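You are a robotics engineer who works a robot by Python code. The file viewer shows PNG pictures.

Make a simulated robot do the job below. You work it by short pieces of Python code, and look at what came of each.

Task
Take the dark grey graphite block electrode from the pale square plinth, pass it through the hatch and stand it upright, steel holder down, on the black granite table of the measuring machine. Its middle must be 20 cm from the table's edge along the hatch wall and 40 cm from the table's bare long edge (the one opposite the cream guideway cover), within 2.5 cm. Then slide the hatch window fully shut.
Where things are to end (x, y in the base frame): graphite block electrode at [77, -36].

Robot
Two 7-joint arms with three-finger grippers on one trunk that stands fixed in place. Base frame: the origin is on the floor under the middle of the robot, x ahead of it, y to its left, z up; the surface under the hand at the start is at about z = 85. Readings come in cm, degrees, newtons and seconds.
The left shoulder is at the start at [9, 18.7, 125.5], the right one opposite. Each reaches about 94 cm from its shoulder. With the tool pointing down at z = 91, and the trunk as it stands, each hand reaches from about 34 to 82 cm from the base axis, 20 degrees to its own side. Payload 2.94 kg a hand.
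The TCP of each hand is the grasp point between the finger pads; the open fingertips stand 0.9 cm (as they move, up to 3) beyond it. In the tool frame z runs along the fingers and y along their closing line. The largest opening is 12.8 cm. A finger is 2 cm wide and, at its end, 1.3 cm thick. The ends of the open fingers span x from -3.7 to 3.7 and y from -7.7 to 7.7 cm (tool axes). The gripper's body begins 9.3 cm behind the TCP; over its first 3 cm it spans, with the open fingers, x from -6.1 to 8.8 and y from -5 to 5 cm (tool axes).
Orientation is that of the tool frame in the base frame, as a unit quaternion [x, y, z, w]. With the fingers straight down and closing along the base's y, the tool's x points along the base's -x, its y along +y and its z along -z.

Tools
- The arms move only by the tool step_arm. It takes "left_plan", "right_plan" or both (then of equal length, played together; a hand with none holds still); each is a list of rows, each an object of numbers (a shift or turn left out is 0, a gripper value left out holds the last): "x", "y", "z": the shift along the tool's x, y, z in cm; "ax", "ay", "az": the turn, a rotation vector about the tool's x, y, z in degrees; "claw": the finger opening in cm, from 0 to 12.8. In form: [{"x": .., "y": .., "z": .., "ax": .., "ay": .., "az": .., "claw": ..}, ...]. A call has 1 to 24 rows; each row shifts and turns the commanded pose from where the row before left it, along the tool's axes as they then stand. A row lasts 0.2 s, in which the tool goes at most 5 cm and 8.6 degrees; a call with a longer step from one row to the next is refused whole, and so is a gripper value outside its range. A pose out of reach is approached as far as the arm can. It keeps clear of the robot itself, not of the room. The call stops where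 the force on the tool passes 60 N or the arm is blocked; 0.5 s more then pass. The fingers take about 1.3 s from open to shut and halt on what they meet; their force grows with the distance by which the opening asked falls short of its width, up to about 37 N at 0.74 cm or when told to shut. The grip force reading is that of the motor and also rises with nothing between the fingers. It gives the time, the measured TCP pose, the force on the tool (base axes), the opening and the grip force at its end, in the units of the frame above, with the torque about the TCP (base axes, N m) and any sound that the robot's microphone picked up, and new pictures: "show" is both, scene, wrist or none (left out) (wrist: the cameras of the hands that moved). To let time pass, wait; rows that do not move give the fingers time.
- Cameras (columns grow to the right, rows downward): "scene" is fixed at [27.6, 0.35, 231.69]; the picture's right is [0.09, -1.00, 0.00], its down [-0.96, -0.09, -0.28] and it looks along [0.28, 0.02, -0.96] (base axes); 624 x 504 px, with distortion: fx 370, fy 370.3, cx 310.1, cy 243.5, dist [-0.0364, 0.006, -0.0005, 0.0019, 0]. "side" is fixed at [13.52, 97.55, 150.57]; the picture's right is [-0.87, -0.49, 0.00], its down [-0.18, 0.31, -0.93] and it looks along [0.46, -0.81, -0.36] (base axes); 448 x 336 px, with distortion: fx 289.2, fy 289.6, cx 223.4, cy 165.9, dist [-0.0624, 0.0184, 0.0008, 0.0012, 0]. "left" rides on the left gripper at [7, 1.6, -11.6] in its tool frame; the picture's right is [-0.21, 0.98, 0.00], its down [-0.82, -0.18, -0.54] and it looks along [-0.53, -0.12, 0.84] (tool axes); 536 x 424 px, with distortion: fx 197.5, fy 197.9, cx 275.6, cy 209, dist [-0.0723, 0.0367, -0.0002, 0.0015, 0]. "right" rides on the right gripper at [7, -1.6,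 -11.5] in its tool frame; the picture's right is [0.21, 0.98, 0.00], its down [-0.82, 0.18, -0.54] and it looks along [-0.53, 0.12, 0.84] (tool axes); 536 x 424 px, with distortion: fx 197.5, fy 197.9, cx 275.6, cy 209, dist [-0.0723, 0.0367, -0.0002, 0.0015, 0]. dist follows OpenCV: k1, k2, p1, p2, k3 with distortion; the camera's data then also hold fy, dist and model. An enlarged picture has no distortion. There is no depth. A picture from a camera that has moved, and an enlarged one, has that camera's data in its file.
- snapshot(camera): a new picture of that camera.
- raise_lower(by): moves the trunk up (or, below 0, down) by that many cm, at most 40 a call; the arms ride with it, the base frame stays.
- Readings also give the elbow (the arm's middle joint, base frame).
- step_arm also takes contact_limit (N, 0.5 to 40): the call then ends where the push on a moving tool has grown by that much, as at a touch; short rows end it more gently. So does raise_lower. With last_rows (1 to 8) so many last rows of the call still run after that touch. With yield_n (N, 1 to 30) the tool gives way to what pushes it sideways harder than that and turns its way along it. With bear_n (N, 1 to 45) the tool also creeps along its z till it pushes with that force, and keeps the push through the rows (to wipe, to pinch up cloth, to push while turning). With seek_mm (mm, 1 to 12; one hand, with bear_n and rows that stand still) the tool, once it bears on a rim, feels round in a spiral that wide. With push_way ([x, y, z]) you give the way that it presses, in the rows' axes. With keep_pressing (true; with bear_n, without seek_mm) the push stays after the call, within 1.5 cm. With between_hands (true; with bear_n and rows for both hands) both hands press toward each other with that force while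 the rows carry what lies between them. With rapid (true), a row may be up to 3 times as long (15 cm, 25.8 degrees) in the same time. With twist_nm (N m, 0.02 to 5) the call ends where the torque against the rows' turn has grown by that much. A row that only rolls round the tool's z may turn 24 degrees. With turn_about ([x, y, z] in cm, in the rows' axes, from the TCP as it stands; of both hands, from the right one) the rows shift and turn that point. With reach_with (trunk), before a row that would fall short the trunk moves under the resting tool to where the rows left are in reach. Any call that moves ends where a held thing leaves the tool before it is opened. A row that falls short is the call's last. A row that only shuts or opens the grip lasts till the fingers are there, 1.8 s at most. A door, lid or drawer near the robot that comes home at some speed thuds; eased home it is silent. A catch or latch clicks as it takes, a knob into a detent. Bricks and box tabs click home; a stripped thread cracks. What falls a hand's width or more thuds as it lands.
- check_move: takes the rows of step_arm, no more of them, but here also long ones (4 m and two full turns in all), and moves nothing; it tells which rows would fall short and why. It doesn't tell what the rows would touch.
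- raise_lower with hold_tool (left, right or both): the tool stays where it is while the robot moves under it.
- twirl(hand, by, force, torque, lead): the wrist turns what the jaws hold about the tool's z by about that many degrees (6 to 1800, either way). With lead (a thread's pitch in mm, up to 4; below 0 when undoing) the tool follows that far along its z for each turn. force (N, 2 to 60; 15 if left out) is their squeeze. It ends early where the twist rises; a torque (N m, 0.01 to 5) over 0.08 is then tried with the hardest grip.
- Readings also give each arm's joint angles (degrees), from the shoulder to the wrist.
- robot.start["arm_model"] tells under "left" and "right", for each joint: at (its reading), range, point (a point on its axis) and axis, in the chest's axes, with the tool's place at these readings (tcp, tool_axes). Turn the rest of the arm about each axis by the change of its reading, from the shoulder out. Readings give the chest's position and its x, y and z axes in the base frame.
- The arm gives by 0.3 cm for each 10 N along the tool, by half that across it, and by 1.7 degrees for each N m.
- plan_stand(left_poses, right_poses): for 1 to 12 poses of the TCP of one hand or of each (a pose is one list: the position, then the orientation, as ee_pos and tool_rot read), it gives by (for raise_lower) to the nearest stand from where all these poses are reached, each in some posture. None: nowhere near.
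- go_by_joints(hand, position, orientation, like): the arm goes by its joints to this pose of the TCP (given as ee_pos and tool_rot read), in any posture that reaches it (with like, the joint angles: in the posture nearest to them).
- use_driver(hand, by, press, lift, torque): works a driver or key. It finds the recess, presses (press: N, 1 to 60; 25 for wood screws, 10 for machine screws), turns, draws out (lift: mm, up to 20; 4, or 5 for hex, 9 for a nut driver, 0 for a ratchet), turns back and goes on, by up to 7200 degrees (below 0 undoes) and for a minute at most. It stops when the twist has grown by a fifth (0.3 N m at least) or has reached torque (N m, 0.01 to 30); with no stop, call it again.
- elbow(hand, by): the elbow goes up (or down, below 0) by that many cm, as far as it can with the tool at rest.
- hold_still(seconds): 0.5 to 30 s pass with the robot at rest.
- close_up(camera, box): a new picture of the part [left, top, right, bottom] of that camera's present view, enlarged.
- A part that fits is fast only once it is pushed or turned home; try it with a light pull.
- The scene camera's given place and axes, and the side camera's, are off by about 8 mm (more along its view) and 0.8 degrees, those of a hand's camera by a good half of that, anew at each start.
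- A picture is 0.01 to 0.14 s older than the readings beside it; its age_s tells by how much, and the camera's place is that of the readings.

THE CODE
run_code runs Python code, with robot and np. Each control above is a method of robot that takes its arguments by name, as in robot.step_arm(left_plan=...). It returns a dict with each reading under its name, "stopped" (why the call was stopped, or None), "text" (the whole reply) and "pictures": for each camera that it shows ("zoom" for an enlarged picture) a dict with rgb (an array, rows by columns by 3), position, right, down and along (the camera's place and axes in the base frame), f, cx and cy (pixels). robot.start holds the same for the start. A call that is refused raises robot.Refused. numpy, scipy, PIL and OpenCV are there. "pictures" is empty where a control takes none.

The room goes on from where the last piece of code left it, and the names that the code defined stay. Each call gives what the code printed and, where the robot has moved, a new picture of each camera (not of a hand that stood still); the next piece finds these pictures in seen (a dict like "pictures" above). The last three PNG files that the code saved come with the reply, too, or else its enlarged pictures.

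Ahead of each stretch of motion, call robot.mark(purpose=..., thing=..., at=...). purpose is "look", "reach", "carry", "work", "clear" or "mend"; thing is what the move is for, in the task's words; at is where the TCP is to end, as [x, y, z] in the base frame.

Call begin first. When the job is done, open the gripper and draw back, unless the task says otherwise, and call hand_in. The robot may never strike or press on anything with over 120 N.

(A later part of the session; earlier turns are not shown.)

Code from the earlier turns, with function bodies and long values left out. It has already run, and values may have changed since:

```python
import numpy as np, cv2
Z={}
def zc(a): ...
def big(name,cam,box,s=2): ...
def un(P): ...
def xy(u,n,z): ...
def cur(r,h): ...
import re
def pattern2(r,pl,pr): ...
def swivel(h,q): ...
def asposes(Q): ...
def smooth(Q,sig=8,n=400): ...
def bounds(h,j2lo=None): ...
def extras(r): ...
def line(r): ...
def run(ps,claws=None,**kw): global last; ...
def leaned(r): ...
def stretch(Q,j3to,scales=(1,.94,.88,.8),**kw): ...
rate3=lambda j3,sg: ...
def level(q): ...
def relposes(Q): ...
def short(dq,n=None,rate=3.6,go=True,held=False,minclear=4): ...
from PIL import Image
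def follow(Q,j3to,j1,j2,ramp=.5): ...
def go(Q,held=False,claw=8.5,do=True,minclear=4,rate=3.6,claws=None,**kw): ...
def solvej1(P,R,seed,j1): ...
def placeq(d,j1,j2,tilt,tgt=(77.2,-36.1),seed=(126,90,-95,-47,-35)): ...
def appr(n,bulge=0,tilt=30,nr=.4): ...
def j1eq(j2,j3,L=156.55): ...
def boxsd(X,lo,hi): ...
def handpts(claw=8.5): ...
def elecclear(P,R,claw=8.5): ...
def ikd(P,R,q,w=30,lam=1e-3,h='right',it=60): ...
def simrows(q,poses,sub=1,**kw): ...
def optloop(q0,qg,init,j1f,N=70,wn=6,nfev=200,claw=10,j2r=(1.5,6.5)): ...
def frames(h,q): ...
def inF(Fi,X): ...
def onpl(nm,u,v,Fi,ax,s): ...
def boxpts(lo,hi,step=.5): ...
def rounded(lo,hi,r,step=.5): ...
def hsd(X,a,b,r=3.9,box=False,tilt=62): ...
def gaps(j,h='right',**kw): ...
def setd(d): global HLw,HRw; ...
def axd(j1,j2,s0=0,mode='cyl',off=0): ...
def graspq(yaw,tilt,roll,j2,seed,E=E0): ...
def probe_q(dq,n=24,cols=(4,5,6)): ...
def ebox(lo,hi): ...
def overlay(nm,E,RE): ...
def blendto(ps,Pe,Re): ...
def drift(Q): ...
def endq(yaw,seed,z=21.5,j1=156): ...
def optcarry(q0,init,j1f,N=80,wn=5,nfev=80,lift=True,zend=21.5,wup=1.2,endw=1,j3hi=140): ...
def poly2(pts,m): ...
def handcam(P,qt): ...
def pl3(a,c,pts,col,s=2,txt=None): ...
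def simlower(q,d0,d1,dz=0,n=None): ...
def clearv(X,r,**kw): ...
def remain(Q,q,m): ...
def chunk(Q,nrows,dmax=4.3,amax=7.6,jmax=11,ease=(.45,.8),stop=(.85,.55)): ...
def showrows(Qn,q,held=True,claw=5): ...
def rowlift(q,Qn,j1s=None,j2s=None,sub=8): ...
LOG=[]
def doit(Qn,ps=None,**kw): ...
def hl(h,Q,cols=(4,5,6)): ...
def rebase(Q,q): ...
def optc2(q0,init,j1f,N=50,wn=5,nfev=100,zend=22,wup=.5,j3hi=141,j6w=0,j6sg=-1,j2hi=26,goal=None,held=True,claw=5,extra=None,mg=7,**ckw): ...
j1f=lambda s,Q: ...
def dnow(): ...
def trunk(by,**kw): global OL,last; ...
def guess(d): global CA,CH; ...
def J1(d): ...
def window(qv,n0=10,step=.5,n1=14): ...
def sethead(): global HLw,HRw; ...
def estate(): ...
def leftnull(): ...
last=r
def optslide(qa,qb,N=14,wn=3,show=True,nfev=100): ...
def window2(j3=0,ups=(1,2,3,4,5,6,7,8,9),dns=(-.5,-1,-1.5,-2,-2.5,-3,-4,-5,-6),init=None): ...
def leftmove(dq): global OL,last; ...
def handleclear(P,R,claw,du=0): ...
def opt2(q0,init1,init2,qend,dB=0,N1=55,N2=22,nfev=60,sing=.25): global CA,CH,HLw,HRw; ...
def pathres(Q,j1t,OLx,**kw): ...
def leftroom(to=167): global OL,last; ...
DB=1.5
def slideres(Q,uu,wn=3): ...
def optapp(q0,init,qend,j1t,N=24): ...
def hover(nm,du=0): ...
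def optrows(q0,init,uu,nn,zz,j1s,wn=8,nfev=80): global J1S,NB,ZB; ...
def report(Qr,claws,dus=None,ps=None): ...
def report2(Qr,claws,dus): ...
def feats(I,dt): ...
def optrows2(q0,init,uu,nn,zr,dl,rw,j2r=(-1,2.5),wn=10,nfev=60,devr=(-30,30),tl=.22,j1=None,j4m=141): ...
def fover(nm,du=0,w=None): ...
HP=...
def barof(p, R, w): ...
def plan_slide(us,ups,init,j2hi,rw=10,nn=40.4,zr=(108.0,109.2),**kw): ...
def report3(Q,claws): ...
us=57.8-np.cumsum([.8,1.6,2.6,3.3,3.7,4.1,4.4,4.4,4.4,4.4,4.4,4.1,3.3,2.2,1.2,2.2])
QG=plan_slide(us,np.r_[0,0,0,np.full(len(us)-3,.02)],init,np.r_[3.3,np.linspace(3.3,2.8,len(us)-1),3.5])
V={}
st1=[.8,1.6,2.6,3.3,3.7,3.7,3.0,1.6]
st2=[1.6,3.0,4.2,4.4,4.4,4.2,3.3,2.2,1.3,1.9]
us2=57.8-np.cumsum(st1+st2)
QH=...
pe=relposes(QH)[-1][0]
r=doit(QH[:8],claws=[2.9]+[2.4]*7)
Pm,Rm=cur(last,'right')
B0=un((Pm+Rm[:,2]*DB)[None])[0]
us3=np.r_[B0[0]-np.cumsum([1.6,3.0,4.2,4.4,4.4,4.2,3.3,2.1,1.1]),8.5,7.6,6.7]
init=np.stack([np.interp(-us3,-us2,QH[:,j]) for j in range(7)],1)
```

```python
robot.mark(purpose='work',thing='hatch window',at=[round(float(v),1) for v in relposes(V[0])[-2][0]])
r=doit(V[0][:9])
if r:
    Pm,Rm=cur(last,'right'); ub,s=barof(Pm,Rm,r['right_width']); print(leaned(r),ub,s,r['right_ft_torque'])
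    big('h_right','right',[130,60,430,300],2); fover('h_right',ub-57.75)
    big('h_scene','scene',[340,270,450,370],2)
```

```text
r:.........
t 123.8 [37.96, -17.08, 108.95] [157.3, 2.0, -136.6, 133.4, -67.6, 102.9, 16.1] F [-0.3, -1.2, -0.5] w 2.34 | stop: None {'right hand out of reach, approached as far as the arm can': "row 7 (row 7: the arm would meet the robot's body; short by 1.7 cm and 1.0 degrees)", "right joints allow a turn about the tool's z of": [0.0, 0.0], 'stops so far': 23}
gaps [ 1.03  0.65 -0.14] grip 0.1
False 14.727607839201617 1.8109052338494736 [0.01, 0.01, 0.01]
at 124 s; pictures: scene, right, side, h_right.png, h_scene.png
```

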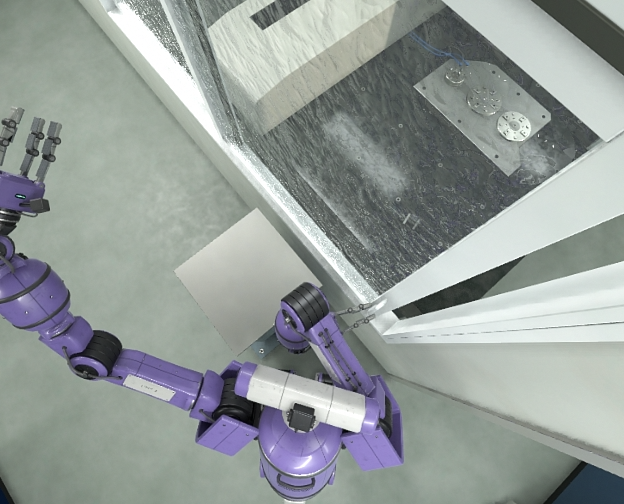

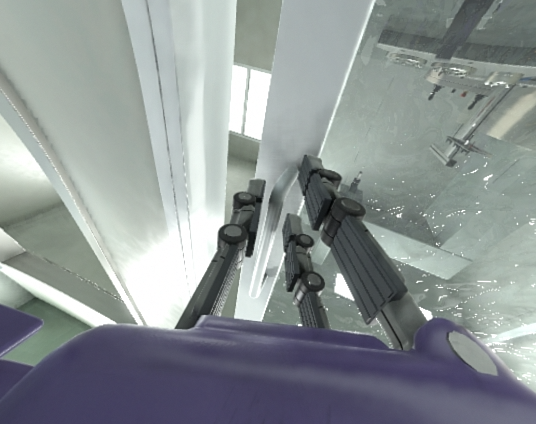

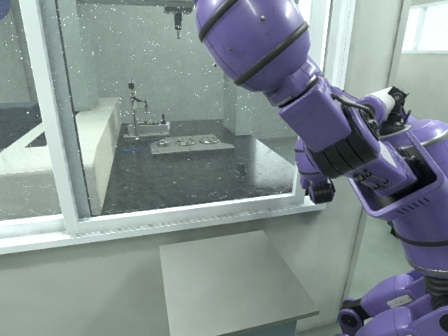

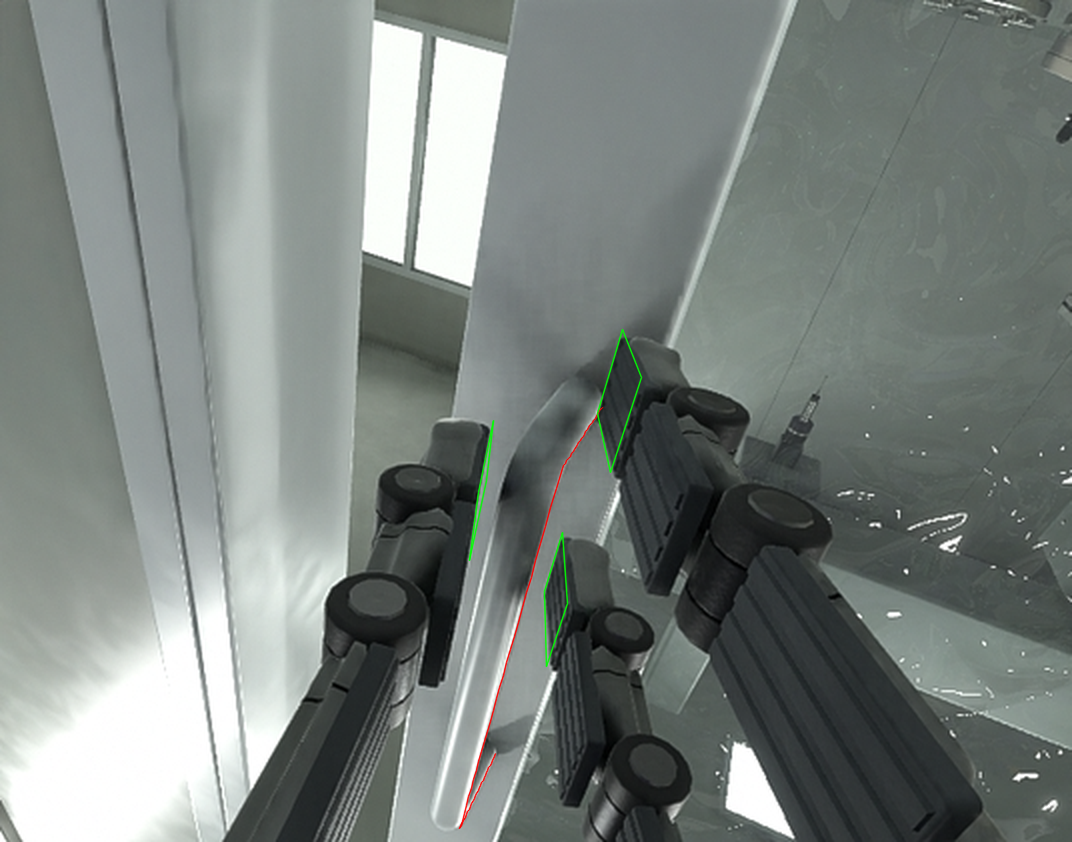

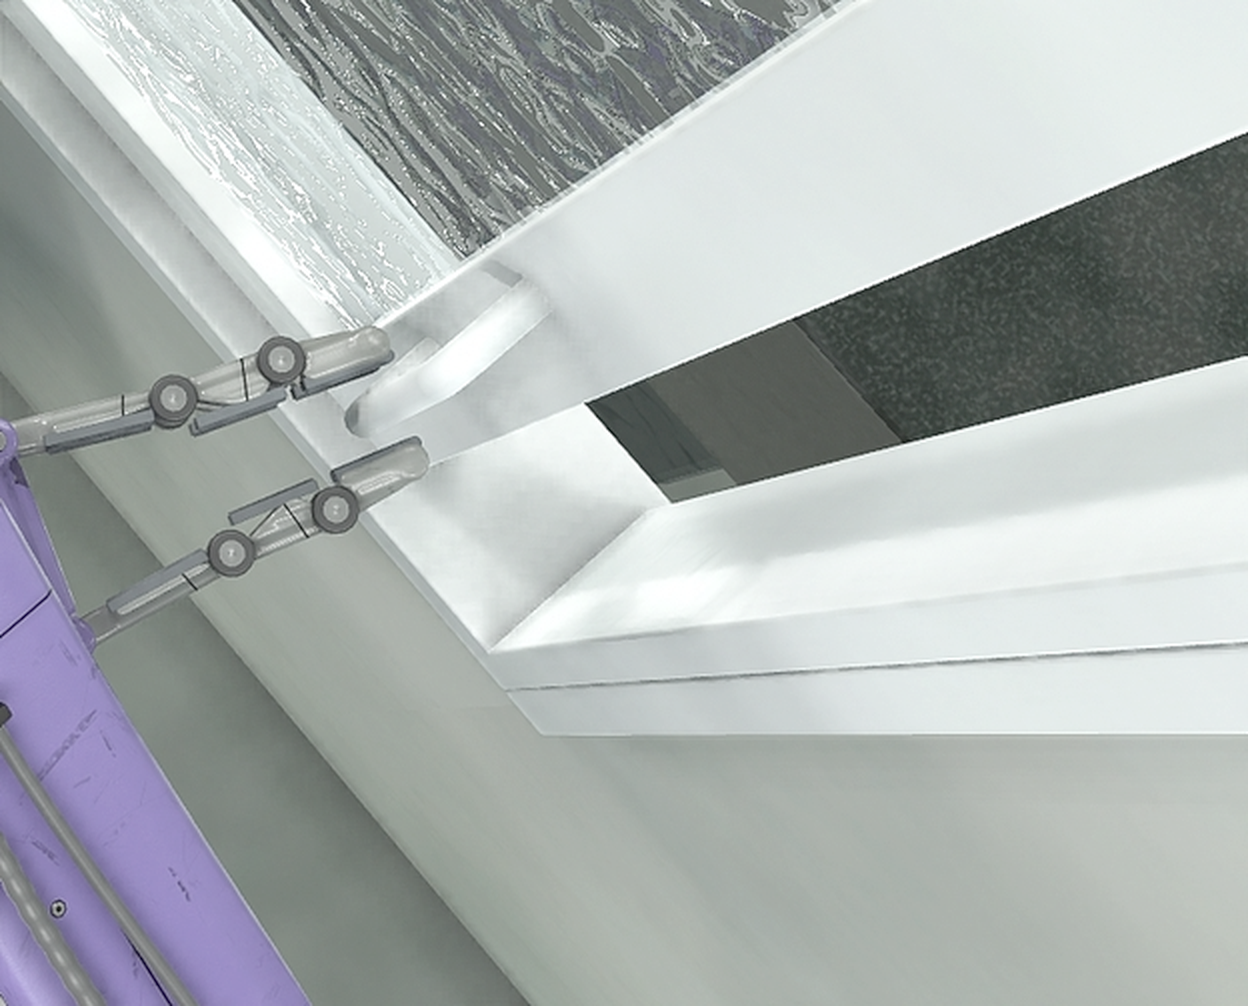

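```python
print(last['text'][-500:])
Pm,Rm=cur(last,'right'); B0=un((Pm+Rm[:,2]*DB)[None])[0]; print(B0)
us4=np.r_[np.linspace(B0[0],8.4,5)[1:],7.7,7.1,6.6,6.1]; print(us4)
init=np.stack([np.interp(-us4,-us3,V[0][:,j]) for j in range(7)],1)
W_={}
for up in(-.04,-.08,-.12,-.16):
    ups=up*np.r_[1.3,1,1,1,.6,.5,.5,.5]
    W_[up]=plan_slide(us4,ups,init,np.r_[2.1,np.linspace(2.0,2.6,len(us4))],nn=np.r_[40.45,np.full(len(us4)-1,40.5)],zr=(108.0,109.0),j4m=141.5)
    print(up,pattern2(last,None,relposes(W_[up])))
report3(W_[-.08],2.34)
```

```text
orce: 0.1
right_joint angles: [157.3, 2.0, -136.6, 133.4, -67.6, 102.9, 16.1]
right_elbow: [35.16, 1.71, 139.4]
right hand out of reach, approached as far as the arm can: row 7 (row 7: the arm would meet the robot's body; short by 1.7 cm and 1.0 degrees)
right joints allow a turn about the tool's z of: [0.0, 0.0]
trunk travel left (down, up): [-41.9, 12.8]
chest position: [5.19, 0.03, 121.04]
chest axes: [[0.8882, -0.0001, -0.4595], [0.0, 1.0, -0.0002], [0.4595, 0.0002, 0.8882]]
stops so far: 23
[ 14.27  40.33 109.09]
[12.8  11.34  9.87  8.4   7.7   7.1   6.6   6.1 ]
cost 15.5 off [0.04 0.07 0.11]
cost 11.91 off [0.04 0.07 0.11]
cost 11.85 off [0.04 0.07 0.11]
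-0.04 r:xxxxxxxx  meet the robot's body short by 1.4 cm and 1.0 degrees
cost 12.27 off [0.04 0.07 0.11]
cost 9.08 off [0.04 0.07 0.11]
cost 9.03 off [0.04 0.07 0.11]
-0.08 r:........
cost 9.44 off [0.04 0.07 0.11]
cost 6.68 off [0.04 0.07 0.11]
cost 6.63 off [0.04 0.07 0.11]
-0.12 r:........
cost 7.02 off [0.04 0.07 0.11]
cost 4.69 off [0.04 0.07 0.11]
cost 4.66 off [0.04 0.07 0.11]
-0.16 r:........
1 [ 157.2    2.1 -136.7  135.9  -67.4  101.4   19.2] B [ 12.8  40.4 109. ] bar 13.2 pad 1.7 dev 19 tilt 5 roll 2 step 1.5/0.9 gap -0.12 clr [-0.2, 1.1, 6.4] 8
2 [ 157.1    2.3 -136.8  138.1  -66.9  100.1   22.1] B [ 11.3  40.5 109. ] bar 11.7 pad 1.6 dev 20 tilt 4 roll 2 step 1.5/1.1 gap -0.1 clr [-0.2, 1.1, 5.0] 8
3 [ 157.     2.5 -136.8  140.1  -66.2   98.6   25.4] B [  9.9  40.5 109. ] bar 10.2 pad 1.6 dev 21 tilt 4 roll 4 step 1.5/1.7 gap -0.08 clr [-0.2, 1.1, 3.6] 8
4 [ 157.     2.7 -137.1  141.6  -65.2   97.    28.8] B [  8.4  40.5 109. ] bar 8.6 pad 1.6 dev 22 tilt 3 roll 6 step 1.4/2.5 gap -0.06 clr [-0.1, 1.0, 2.4] 8
5 [ 156.9    2.8 -137.5  142.   -64.5   96.2   30.8] B [  7.7  40.5 109. ] bar 7.8 pad 1.6 dev 23 tilt 3 roll 7 step 0.7/2.0 gap -0.05 clr [-0.1, 1.0, 1.9] 8
6 [ 156.9    3.  -138.   142.2  -63.7   95.5   32.6] B [  7.1  40.5 109. ] bar 7.0 pad 1.7 dev 25 tilt 3 roll 9 step 0.6/2.1 gap -0.04 clr [-0.1, 0.9, 1.5] 8
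7 [ 156.8    3.1 -138.4  142.2  -62.9   94.9   34.1] B [  6.6  40.5 109. ] bar 6.4 pad 1.7 dev 26 tilt 3 roll 11 step 0.5/2.0 gap -0.03 clr [-0.1, 0.8, 1.3] 8
8 [ 156.8    3.3 -138.9  142.2  -62.2   94.3   35.6] B [  6.1  40.5 109. ] bar 5.8 pad 1.8 dev 27 tilt 3 roll 12 step 0.5/2.0 gap -0.02 clr [-0.1, 0.8, 1.1] 9
r:........
at 124 s; pictures: scene, side
```

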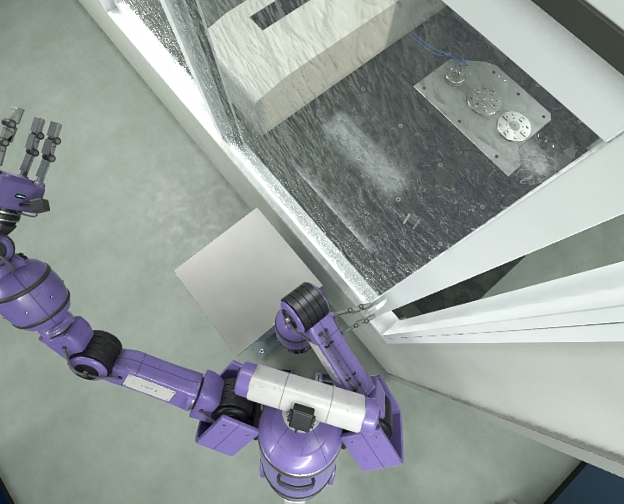

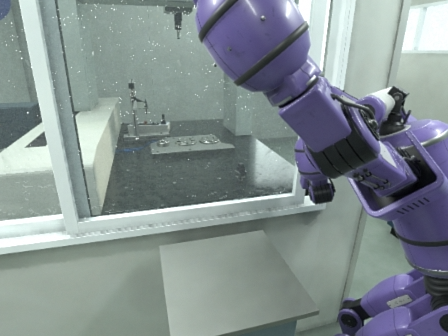

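```python
def jover(nm,du):
    a=(255*(Z[nm]['rgb']/255.)**1.6).astype(np.uint8).copy(); c=zc(nm); off=np.array(xy(du,0,0))
    for A,B in list(zip(HP[:-1],HP[1:]))+[(np.array(xy(54.45,43.9,98)),np.array(xy(54.45,43.9,128)))]: pl3(a,c,list(np.linspace(A+off,B+off,30)),(255,0,0),1)
    for n_,col in((42.2,(0,0,255)),(43.9,(0,160,0)),(50.4,(0,0,255))): pl3(a,c,list(np.linspace(np.array(xy(3.7,n_,98)),np.array(xy(3.7,n_,128)),30)),col,1)
    Image.fromarray(a).save(nm+'.png')
jover('h_right',14.1-57.75); jover('h_scene',14.1-57.75)
ups=np.r_[-.24,-.13,-.12,-.11,-.06,-.05,-.05,-.05]
QK=plan_slide(us4,ups,W_[-.12],np.r_[2.1,np.linspace(2.0,2.6,len(us4))],nn=np.r_[40.4,np.full(len(us4)-1,40.45)],zr=(108.0,109.0),j4m=141.5)
report3(QK,2.34)
```

```text
cost 8.32 off [0.04 0.07 0.11]
cost 5.79 off [0.04 0.07 0.11]
cost 5.74 off [0.04 0.07 0.11]
1 [ 157.1    2.2 -136.6  135.7  -67.2  101.6   18.5] B [ 12.8  40.4 109. ] bar 13.3 pad 1.7 dev 20 tilt 5 roll 1 step 1.5/0.7 gap -0.08 clr [-0.2, 1.2, 6.4] 8
2 [ 156.9    2.5 -136.7  137.8  -66.7  100.3   21.1] B [ 11.3  40.4 109. ] bar 11.8 pad 1.6 dev 20 tilt 4 roll 1 step 1.5/0.9 gap -0.05 clr [-0.2, 1.1, 5.0] 8
3 [ 156.8    2.7 -136.8  139.8  -65.9   98.8   24. ] B [  9.9  40.4 109. ] bar 10.2 pad 1.6 dev 21 tilt 4 roll 2 step 1.5/1.4 gap -0.01 clr [-0.2, 1.1, 3.7] 8
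4 [ 156.7    3.  -137.   141.4  -65.    97.4   27. ] B [  8.4  40.4 109. ] bar 8.7 pad 1.6 dev 22 tilt 3 roll 4 step 1.4/2.1 gap 0.01 clr [-0.2, 1.1, 2.4] 8
5 [ 156.6    3.1 -137.4  141.9  -64.3   96.6   28.9] B [  7.7  40.4 109. ] bar 7.9 pad 1.6 dev 23 tilt 3 roll 5 step 0.7/1.8 gap 0.03 clr [-0.2, 1.0, 1.9] 8
6 [ 156.6    3.3 -137.8  142.   -63.6   95.9   30.5] B [  7.1  40.4 109. ] bar 7.2 pad 1.7 dev 25 tilt 3 roll 7 step 0.6/1.9 gap 0.04 clr [-0.1, 1.0, 1.6] 8
7 [ 156.6    3.4 -138.3  142.1  -62.8   95.3   32. ] B [  6.6  40.4 109. ] bar 6.6 pad 1.7 dev 26 tilt 3 roll 9 step 0.5/1.9 gap 0.05 clr [-0.1, 0.9, 1.3] 8
8 [ 156.5    3.6 -138.7  142.1  -62.1   94.7   33.4] B [  6.1  40.4 109. ] bar 6.0 pad 1.8 dev 27 tilt 3 roll 10 step 0.5/1.9 gap 0.05 clr [-0.1, 0.8, 1.2] 9
r:........
at 124 s; pictures: scene, side, h_right.png, h_scene.png
```

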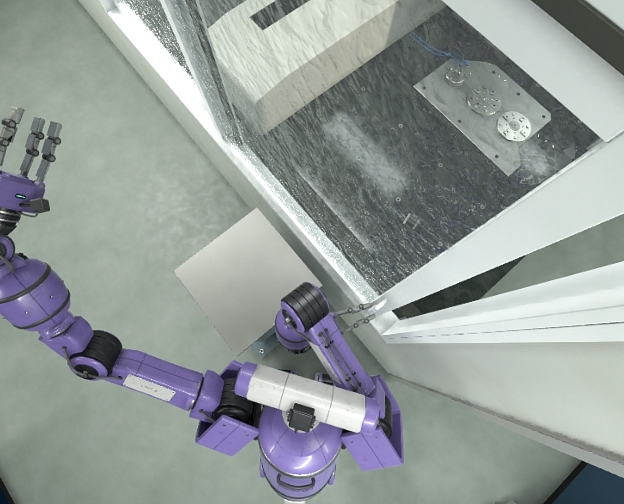

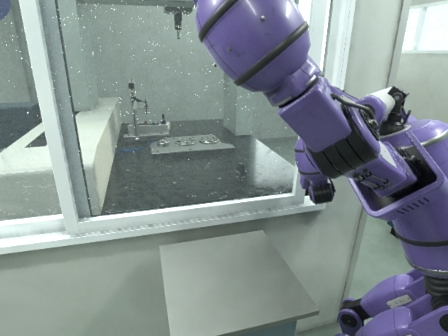

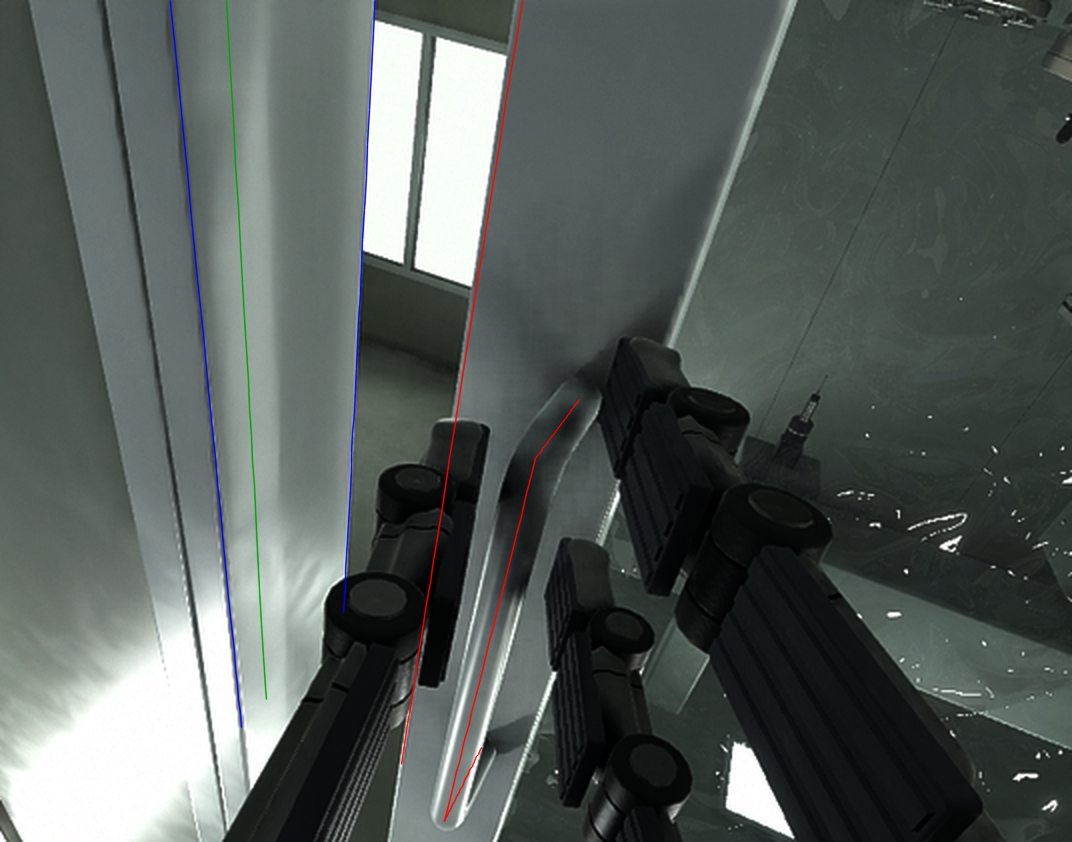

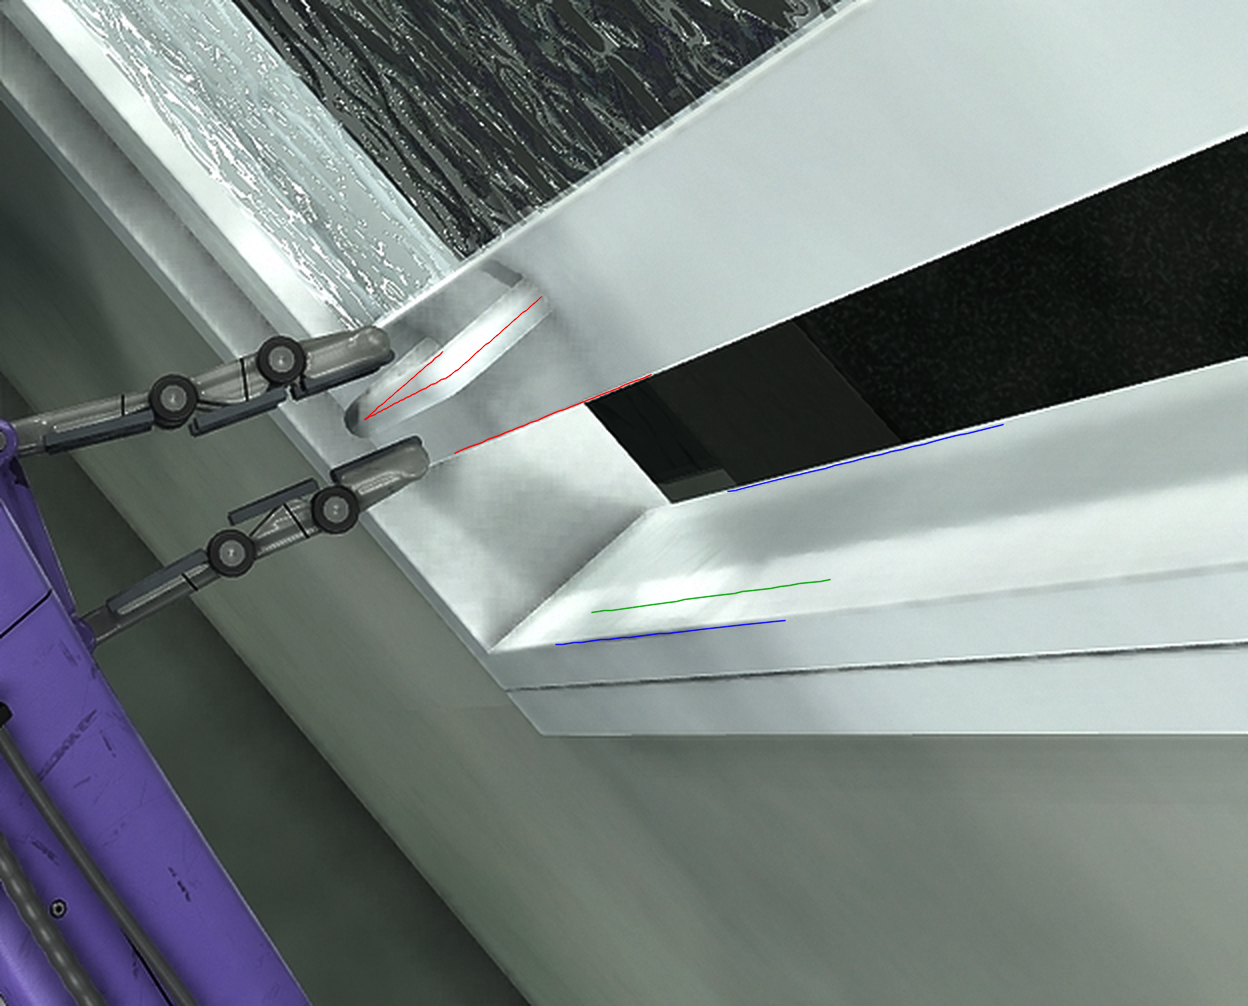

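```python
robot.mark(purpose='work',thing='hatch window',at=[round(float(v),1) for v in relposes(QK)[-3][0]])
r=doit(QK,contact_limit=16)
if r:
    print(r['text'][-900:])
    Pm,Rm=cur(last,'right'); ub,s=barof(Pm,Rm,r['right_width']); print(leaned(r),ub,s,r['right_ft_torque'])
    big('h_right','right',[130,60,430,300],2); jover('h_right',ub-57.75)
    big('h_scene','scene',[340,270,450,370],2)
```

```text
r:........
t 127.5 [33.45, -22.19, 108.74] [156.2, 2.8, -138.5, 141.5, -63.8, 95.9, 29.6] F [2.7, 1.3, 0.5] w 2.39 | stop: stopped in row 8 (right hand): the arm was blocked (hand on something  {"right joints allow a turn about the tool's z of": [0.0, 0.0], 'heard': 'thud', 'stops so far': 24}
gaps [0.92 0.88 0.13] grip 1.8

left_contact_force: [0.0, -0.4, -0.8]
left_ft_torque: [-0.02, -0.07, 0.02]
left_width: 4.49
left_finger_force: 0.0
left_joint angles: [162.7, 100.8, -85.1, 51.8, -51.1, 46.3, -107.7]
left_elbow: [18.94, 50.99, 137.89]
right_ee_pos: [33.45, -22.19, 108.74]
right_tool_rot: [0.422, 0.539, -0.383, 0.62]
right_contact_force: [2.7, 1.3, 0.5]
right_ft_torque: [-0.03, 0.12, 0.02]
right_width: 2.39
right_finger_force: 1.8
right_joint angles: [156.2, 2.8, -138.5, 141.5, -63.8, 95.9, 29.6]
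right_elbow: [35.66, 1.08, 139.0]
right joints allow a turn about the tool's z of: [0.0, 0.0]
trunk travel left (down, up): [-42.0, 12.7]
chest position: [5.34, -0.04, 121.21]
chest axes: [[0.8883, -0.0002, -0.4592], [0.0, 1.0, -0.0003], [0.4592, 0.0003, 0.8883]]
heard: thud
stops so far: 24
stopped in row 8 (right hand): the arm was blocked (hand on something outside); the commanded pose is now the measured one
False 7.597173564911749 1.3939837182252468 [-0.03, 0.12, 0.02]
at 128 s; pictures: scene, right, side, h_right.png, h_scene.png
```

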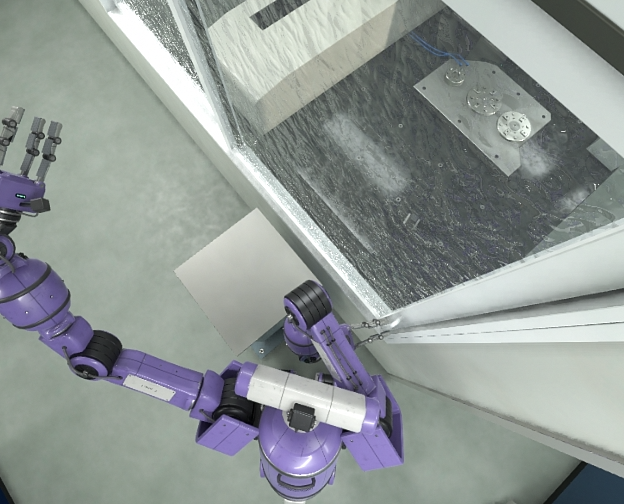

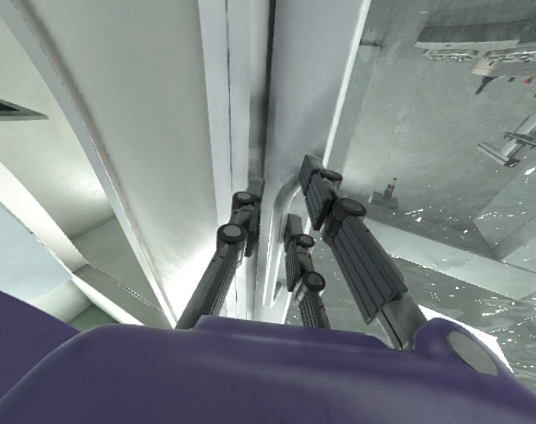

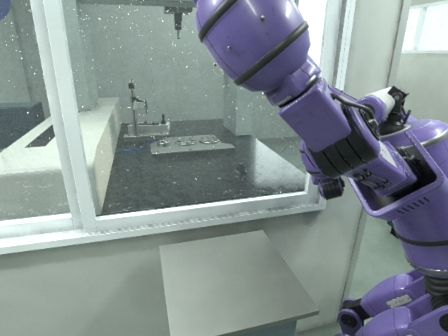

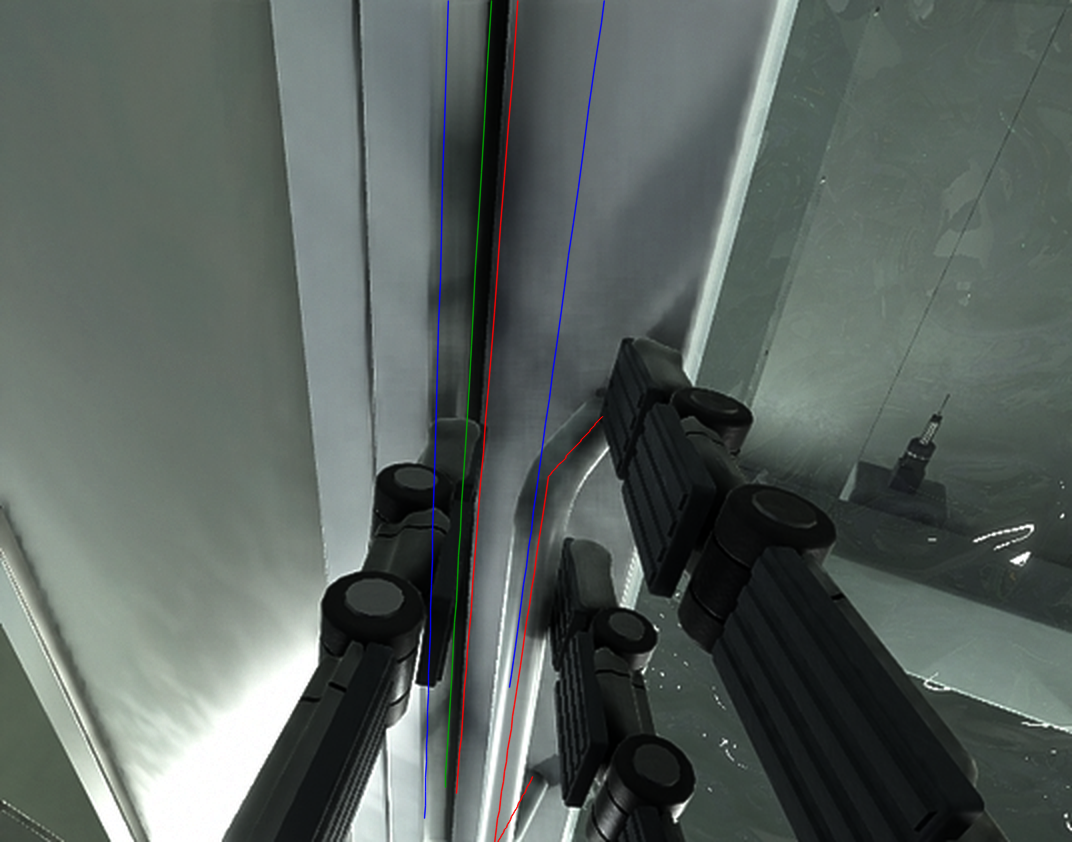

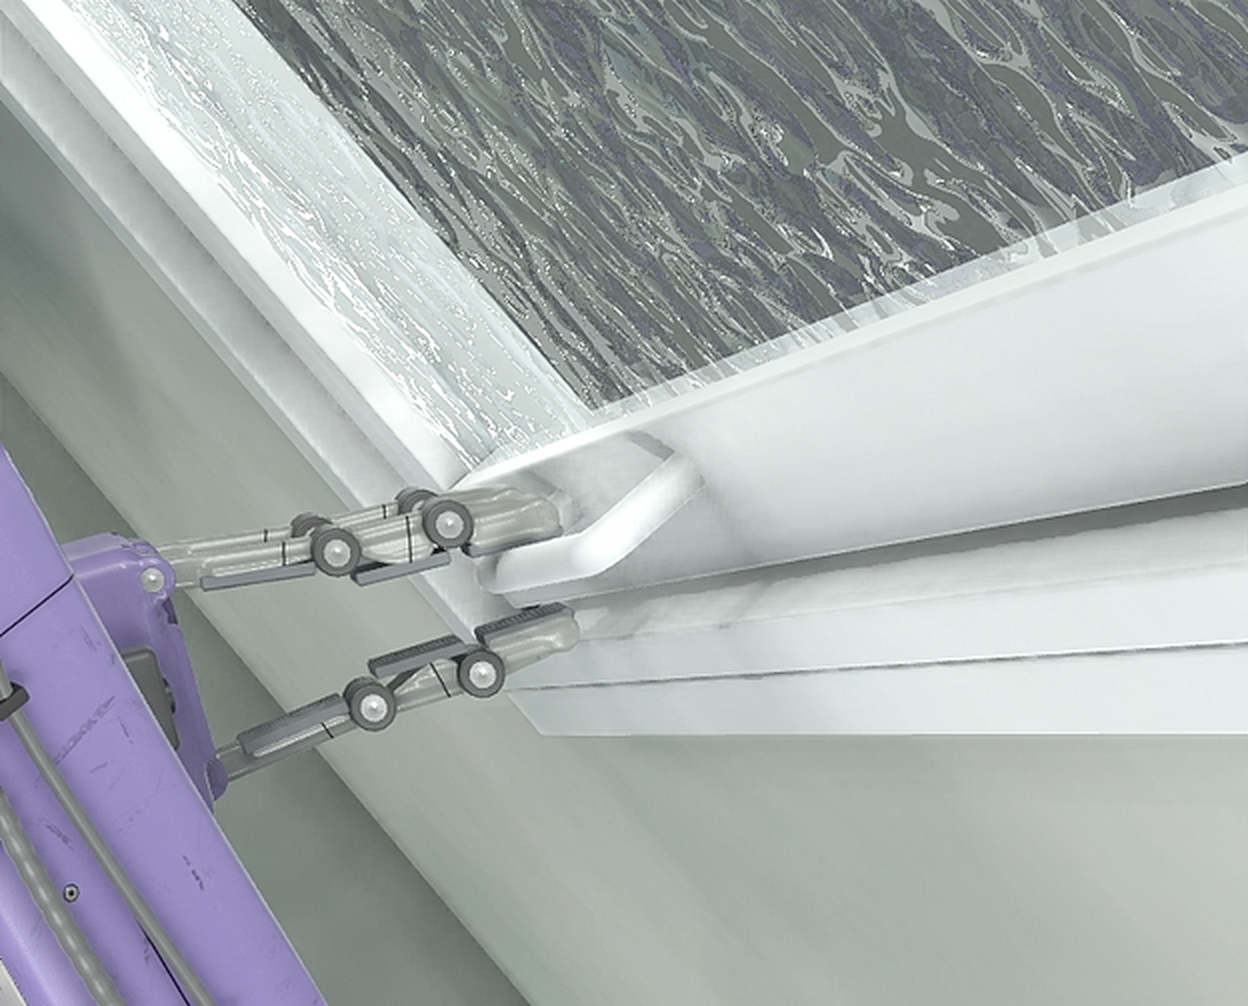

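```python
big('g_right','right',[225,20,315,110],2)
big('g_side','side',[30,150,150,260],2)
big('g_scene','scene',[500,250,620,350],2)
c=zc('g_right'); a=Z['g_right']['rgb'].astype(float).mean(2)
def onplane_n(c,px,n0):
    d=np.array(c['along'])+np.array(c['right'])*(px[0]-c['cx'])/c['f']+np.array(c['down'])*(px[1]-c['cy'])/c['f']
    o=un(np.array(c['position'])[None])[0]; d=un(d[None])[0]; return o+d*(n0-o[1])/d[1]
for row in(100,400,700):
    p=a[row-3:row+4].mean(0); i=np.argmin(p); th=p[i]+.5*(p[i+60]-p[i]); l=i; rr=i
    while p[l]<th and l>0: l-=1
    while p[rr]<th: rr+=1
    print(row,l,i,rr,onplane_n(c,(l,row),43.9).round(2),onplane_n(c,(rr,row),43.9).round(2))
print(handleclear(Pm[None],Rm[None],2.39,7.5-57.75))
```

```text
100 512 572 575 [ 3.6  43.9  98.53] [ 4.1  43.9  98.51]
400 497 552 554 [  3.61  43.9  100.27] [  4.11  43.9  100.22]
700 482 532 534 [  3.63  43.9  102.3 ] [  4.12  43.9  102.24]
(array([0.01]), array([0.69]), array([1.5]))
at 128 s; pictures: g_right.png, g_side.png, g_scene.png
```

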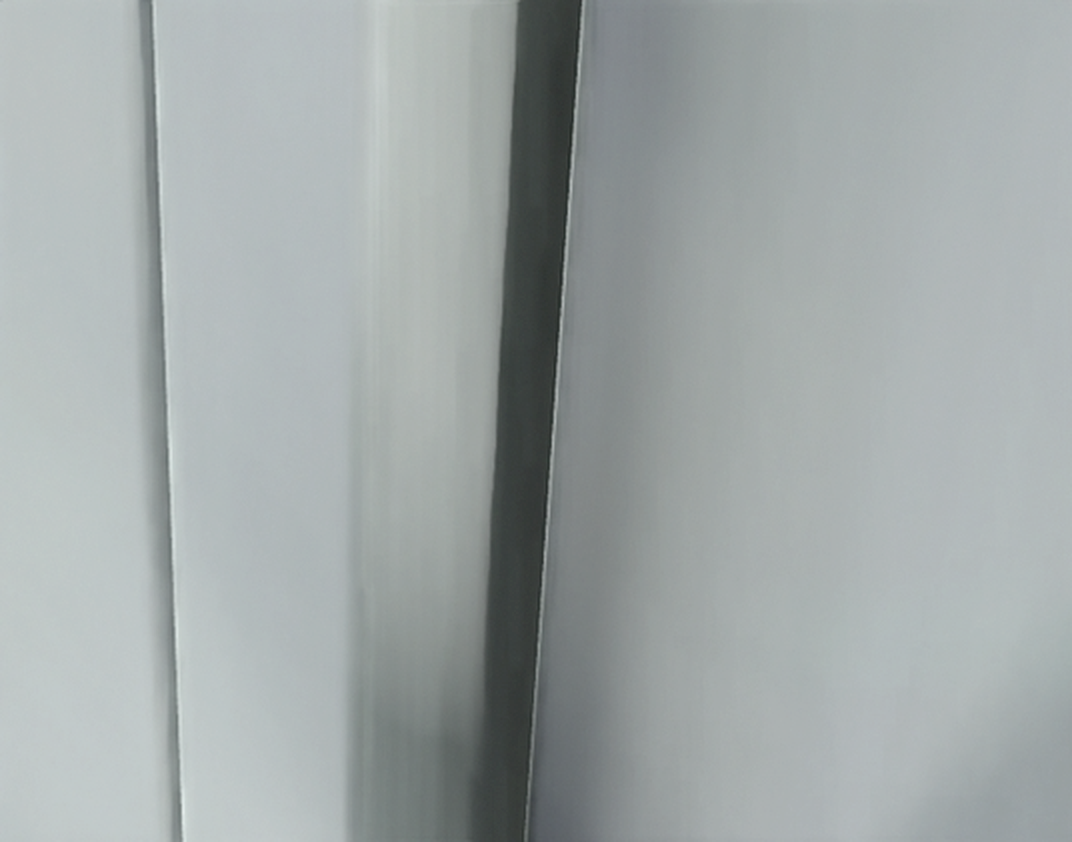

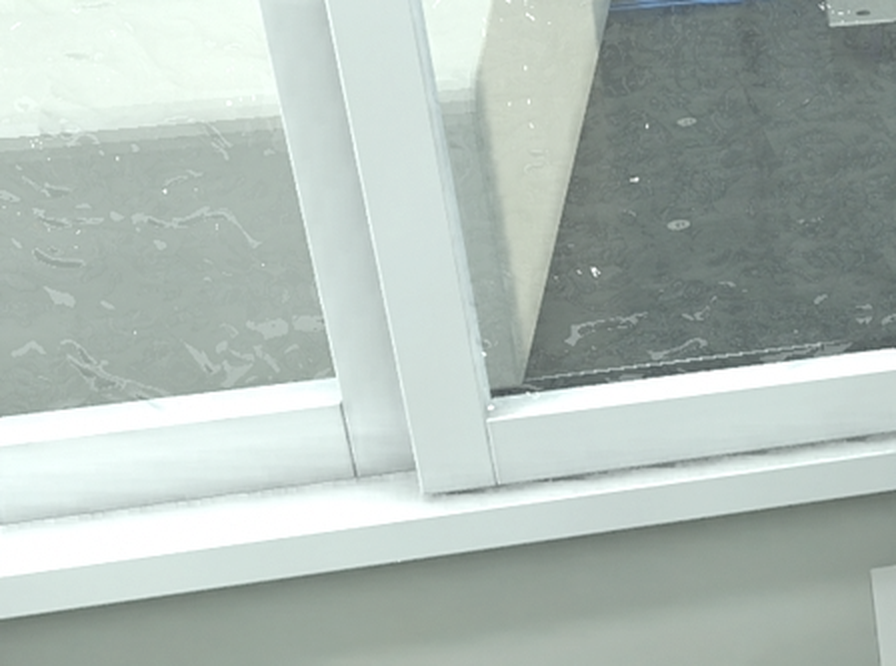

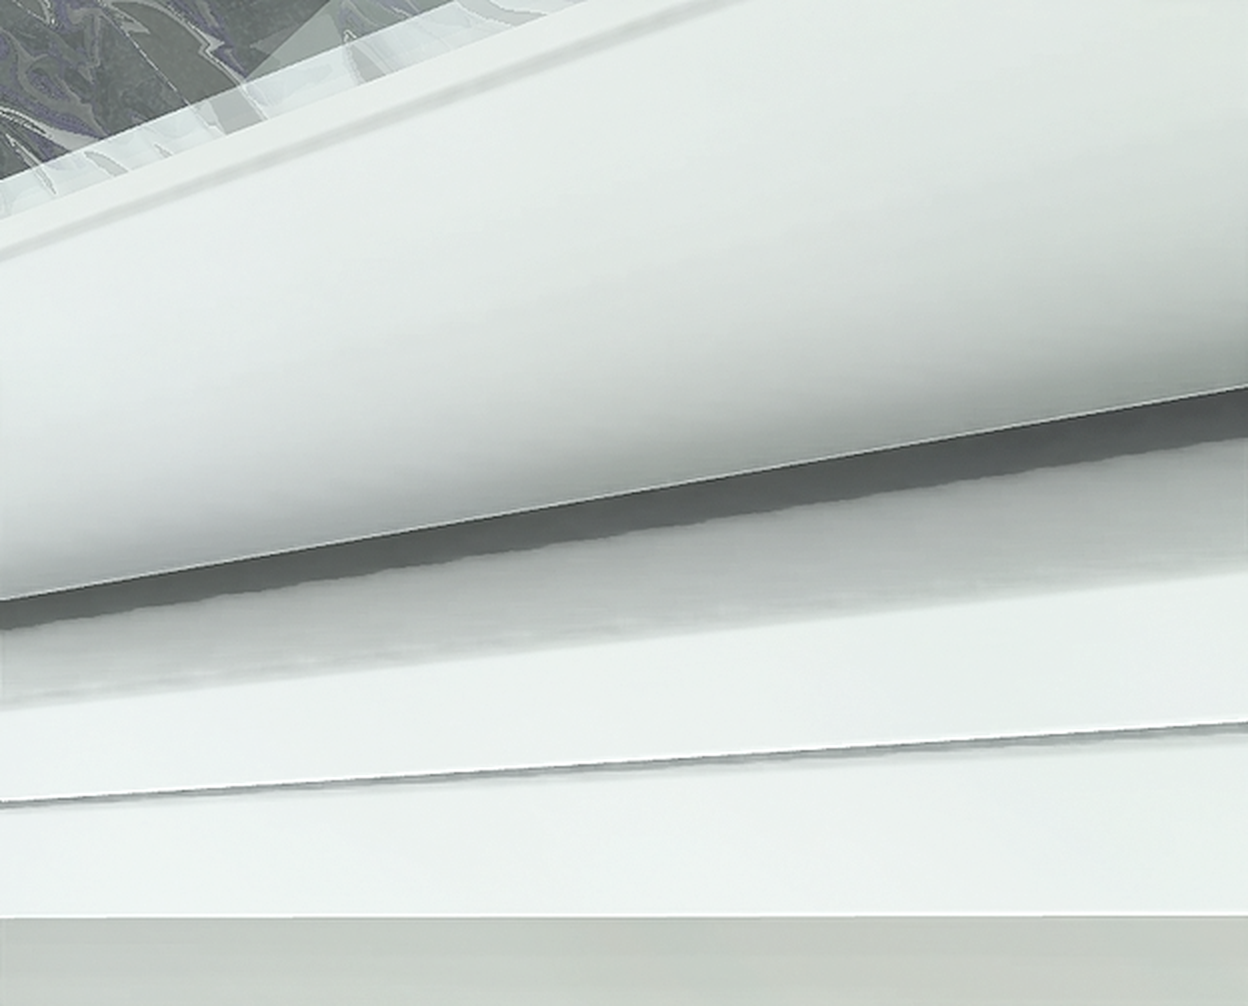

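```python
c=zc('h_scene')
def ray_un(c,px):
    d=np.array(c['along'])+np.array(c['right'])*(px[0]-c['cx'])/c['f']+np.array(c['down'])*(px[1]-c['cy'])/c['f']
    return un(np.array(c['position'])[None])[0],un(d[None])[0]
def hit(c,px,ax,v):
    o,d=ray_un(c,px); return o+d*(v-o[ax])/d[ax]
for z in(88,89,90,91,92): print(z,hit(c,(491,651),2,z).round(2),hit(c,(652,509),2,z).round(2))
for n_ in(43.6,43.9,44.2): print(n_,hit(c,(700,575),1,n_).round(2),hit(c,(1247,484),1,n_).round(2))
c=zc('g_scene')
for px in((0,599),(1247,386),(0,631),(1247,436),(0,708),(1247,566)): print(px,hit(c,px,1,43.9).round(2),hit(c,px,0,3.7).round(2))
c=zc('g_side')
for px,n_ in(((421,492),43.9),((496,486),43.9),((356,476),46.9),((600,475),43.9),((600,480),43.9),((421,513),42.2)): print(px,hit(c,px,1,n_).round(2))
```

```text
88 [ 3.92 41.89 88.  ] [ 3.9 50.1 88. ]
89 [ 4.03 41.73 89.  ] [ 4.01 49.89 89.  ]
90 [ 4.14 41.58 90.  ] [ 4.12 49.67 90.  ]
91 [ 4.24 41.42 91.  ] [ 4.22 49.45 91.  ]
92 [ 4.35 41.26 92.  ] [ 4.33 49.24 92.  ]
43.6 [  4.65  43.6  117.07] [  4.69  43.6  159.45]
43.9 [  4.48  43.9  115.67] [  4.52  43.9  158.57]
44.2 [  4.3   44.2  114.27] [  4.34  44.2  157.7 ]
(0, 599) [  4.61  43.9  174.87] [  3.7   45.45 171.37]
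(1247, 386) [  4.65  43.9  197.46] [  3.7   45.54 195.29]
(0, 631) [  4.07  43.9  174.07] [  3.7   44.51 172.67]
(1247, 436) [  4.15  43.9  196.97] [  3.7   44.65 195.96]
(0, 708) [  2.73  43.9  172.07] [  3.7   42.43 175.54]
(1247, 566) [  2.79  43.9  195.65] [  3.7   42.53 197.58]
(421, 492) [104.44  43.9   86.55]
(496, 486) [100.01  43.9   86.25]
(356, 476) [108.81  46.9   86.55]
(600, 475) [93.67 43.9  86.02]
(600, 480) [93.72 43.9  85.64]
(421, 513) [104.25  42.2   86.07]
at 128 s; pictures: none, as the robot has not moved
```

```python
seenmsg=set()
for k,v in list(globals().items()):
    if isinstance(v,dict) and 'stopped' in v and v['stopped']: seenmsg.add((k,v.get('t'),v['stopped']))
for l in LOG:
    if l[3]: seenmsg.add(('log',0,re.sub(r'row \d+','row',l[3])))
for m in seenmsg: print(m)
big('t_scene','scene',[245,160,335,250],2); c=zc('t_scene')
for z in(85.7,86,86.3,86.6): print(z,hit(c,(745,817),2,z).round(2),hit(c,(798,776),2,z).round(2),hit(c,(745,893),2,z).round(2))
big('s_scene','scene',[205,110,285,190],2)
big('s_side','side',[280,0,380,100],2)
big('s2_side','side',[280,160,360,230],2)
```

```text
('log', 0, "stopped in row (right hand): the arm was blocked (arm near the robot's body); the commanded pose is now the measured one")
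('log', 0, 'stopped in row (right hand): the arm was blocked (hand on something outside); the commanded pose is now the measured one')
('keep', 37.5, "stopped in row 9 (right hand): the arm was blocked (arm near the robot's body); the commanded pose is now the measured one")
('last', 127.5, 'stopped in row 8 (right hand): the arm was blocked (hand on something outside); the commanded pose is now the measured one')
('r', 127.5, 'stopped in row 8 (right hand): the arm was blocked (hand on something outside); the commanded pose is now the measured one')
('log', 0, "stopped in row (left hand): the arm was blocked (arm near the robot's body); the commanded pose is now the measured one")
85.7 [54.66 43.98 85.7 ] [54.64 46.47 85.7 ] [52.42 42.16 85.7 ]
86 [54.58 43.93 86.  ] [54.56 46.41 86.  ] [52.35 42.12 86.  ]
86.3 [54.51 43.88 86.3 ] [54.49 46.35 86.3 ] [52.28 42.07 86.3 ]
86.6 [54.44 43.83 86.6 ] [54.42 46.3  86.6 ] [52.22 42.02 86.6 ]
at 128 s; pictures: s_scene.png, s_side.png, s2_side.png
```

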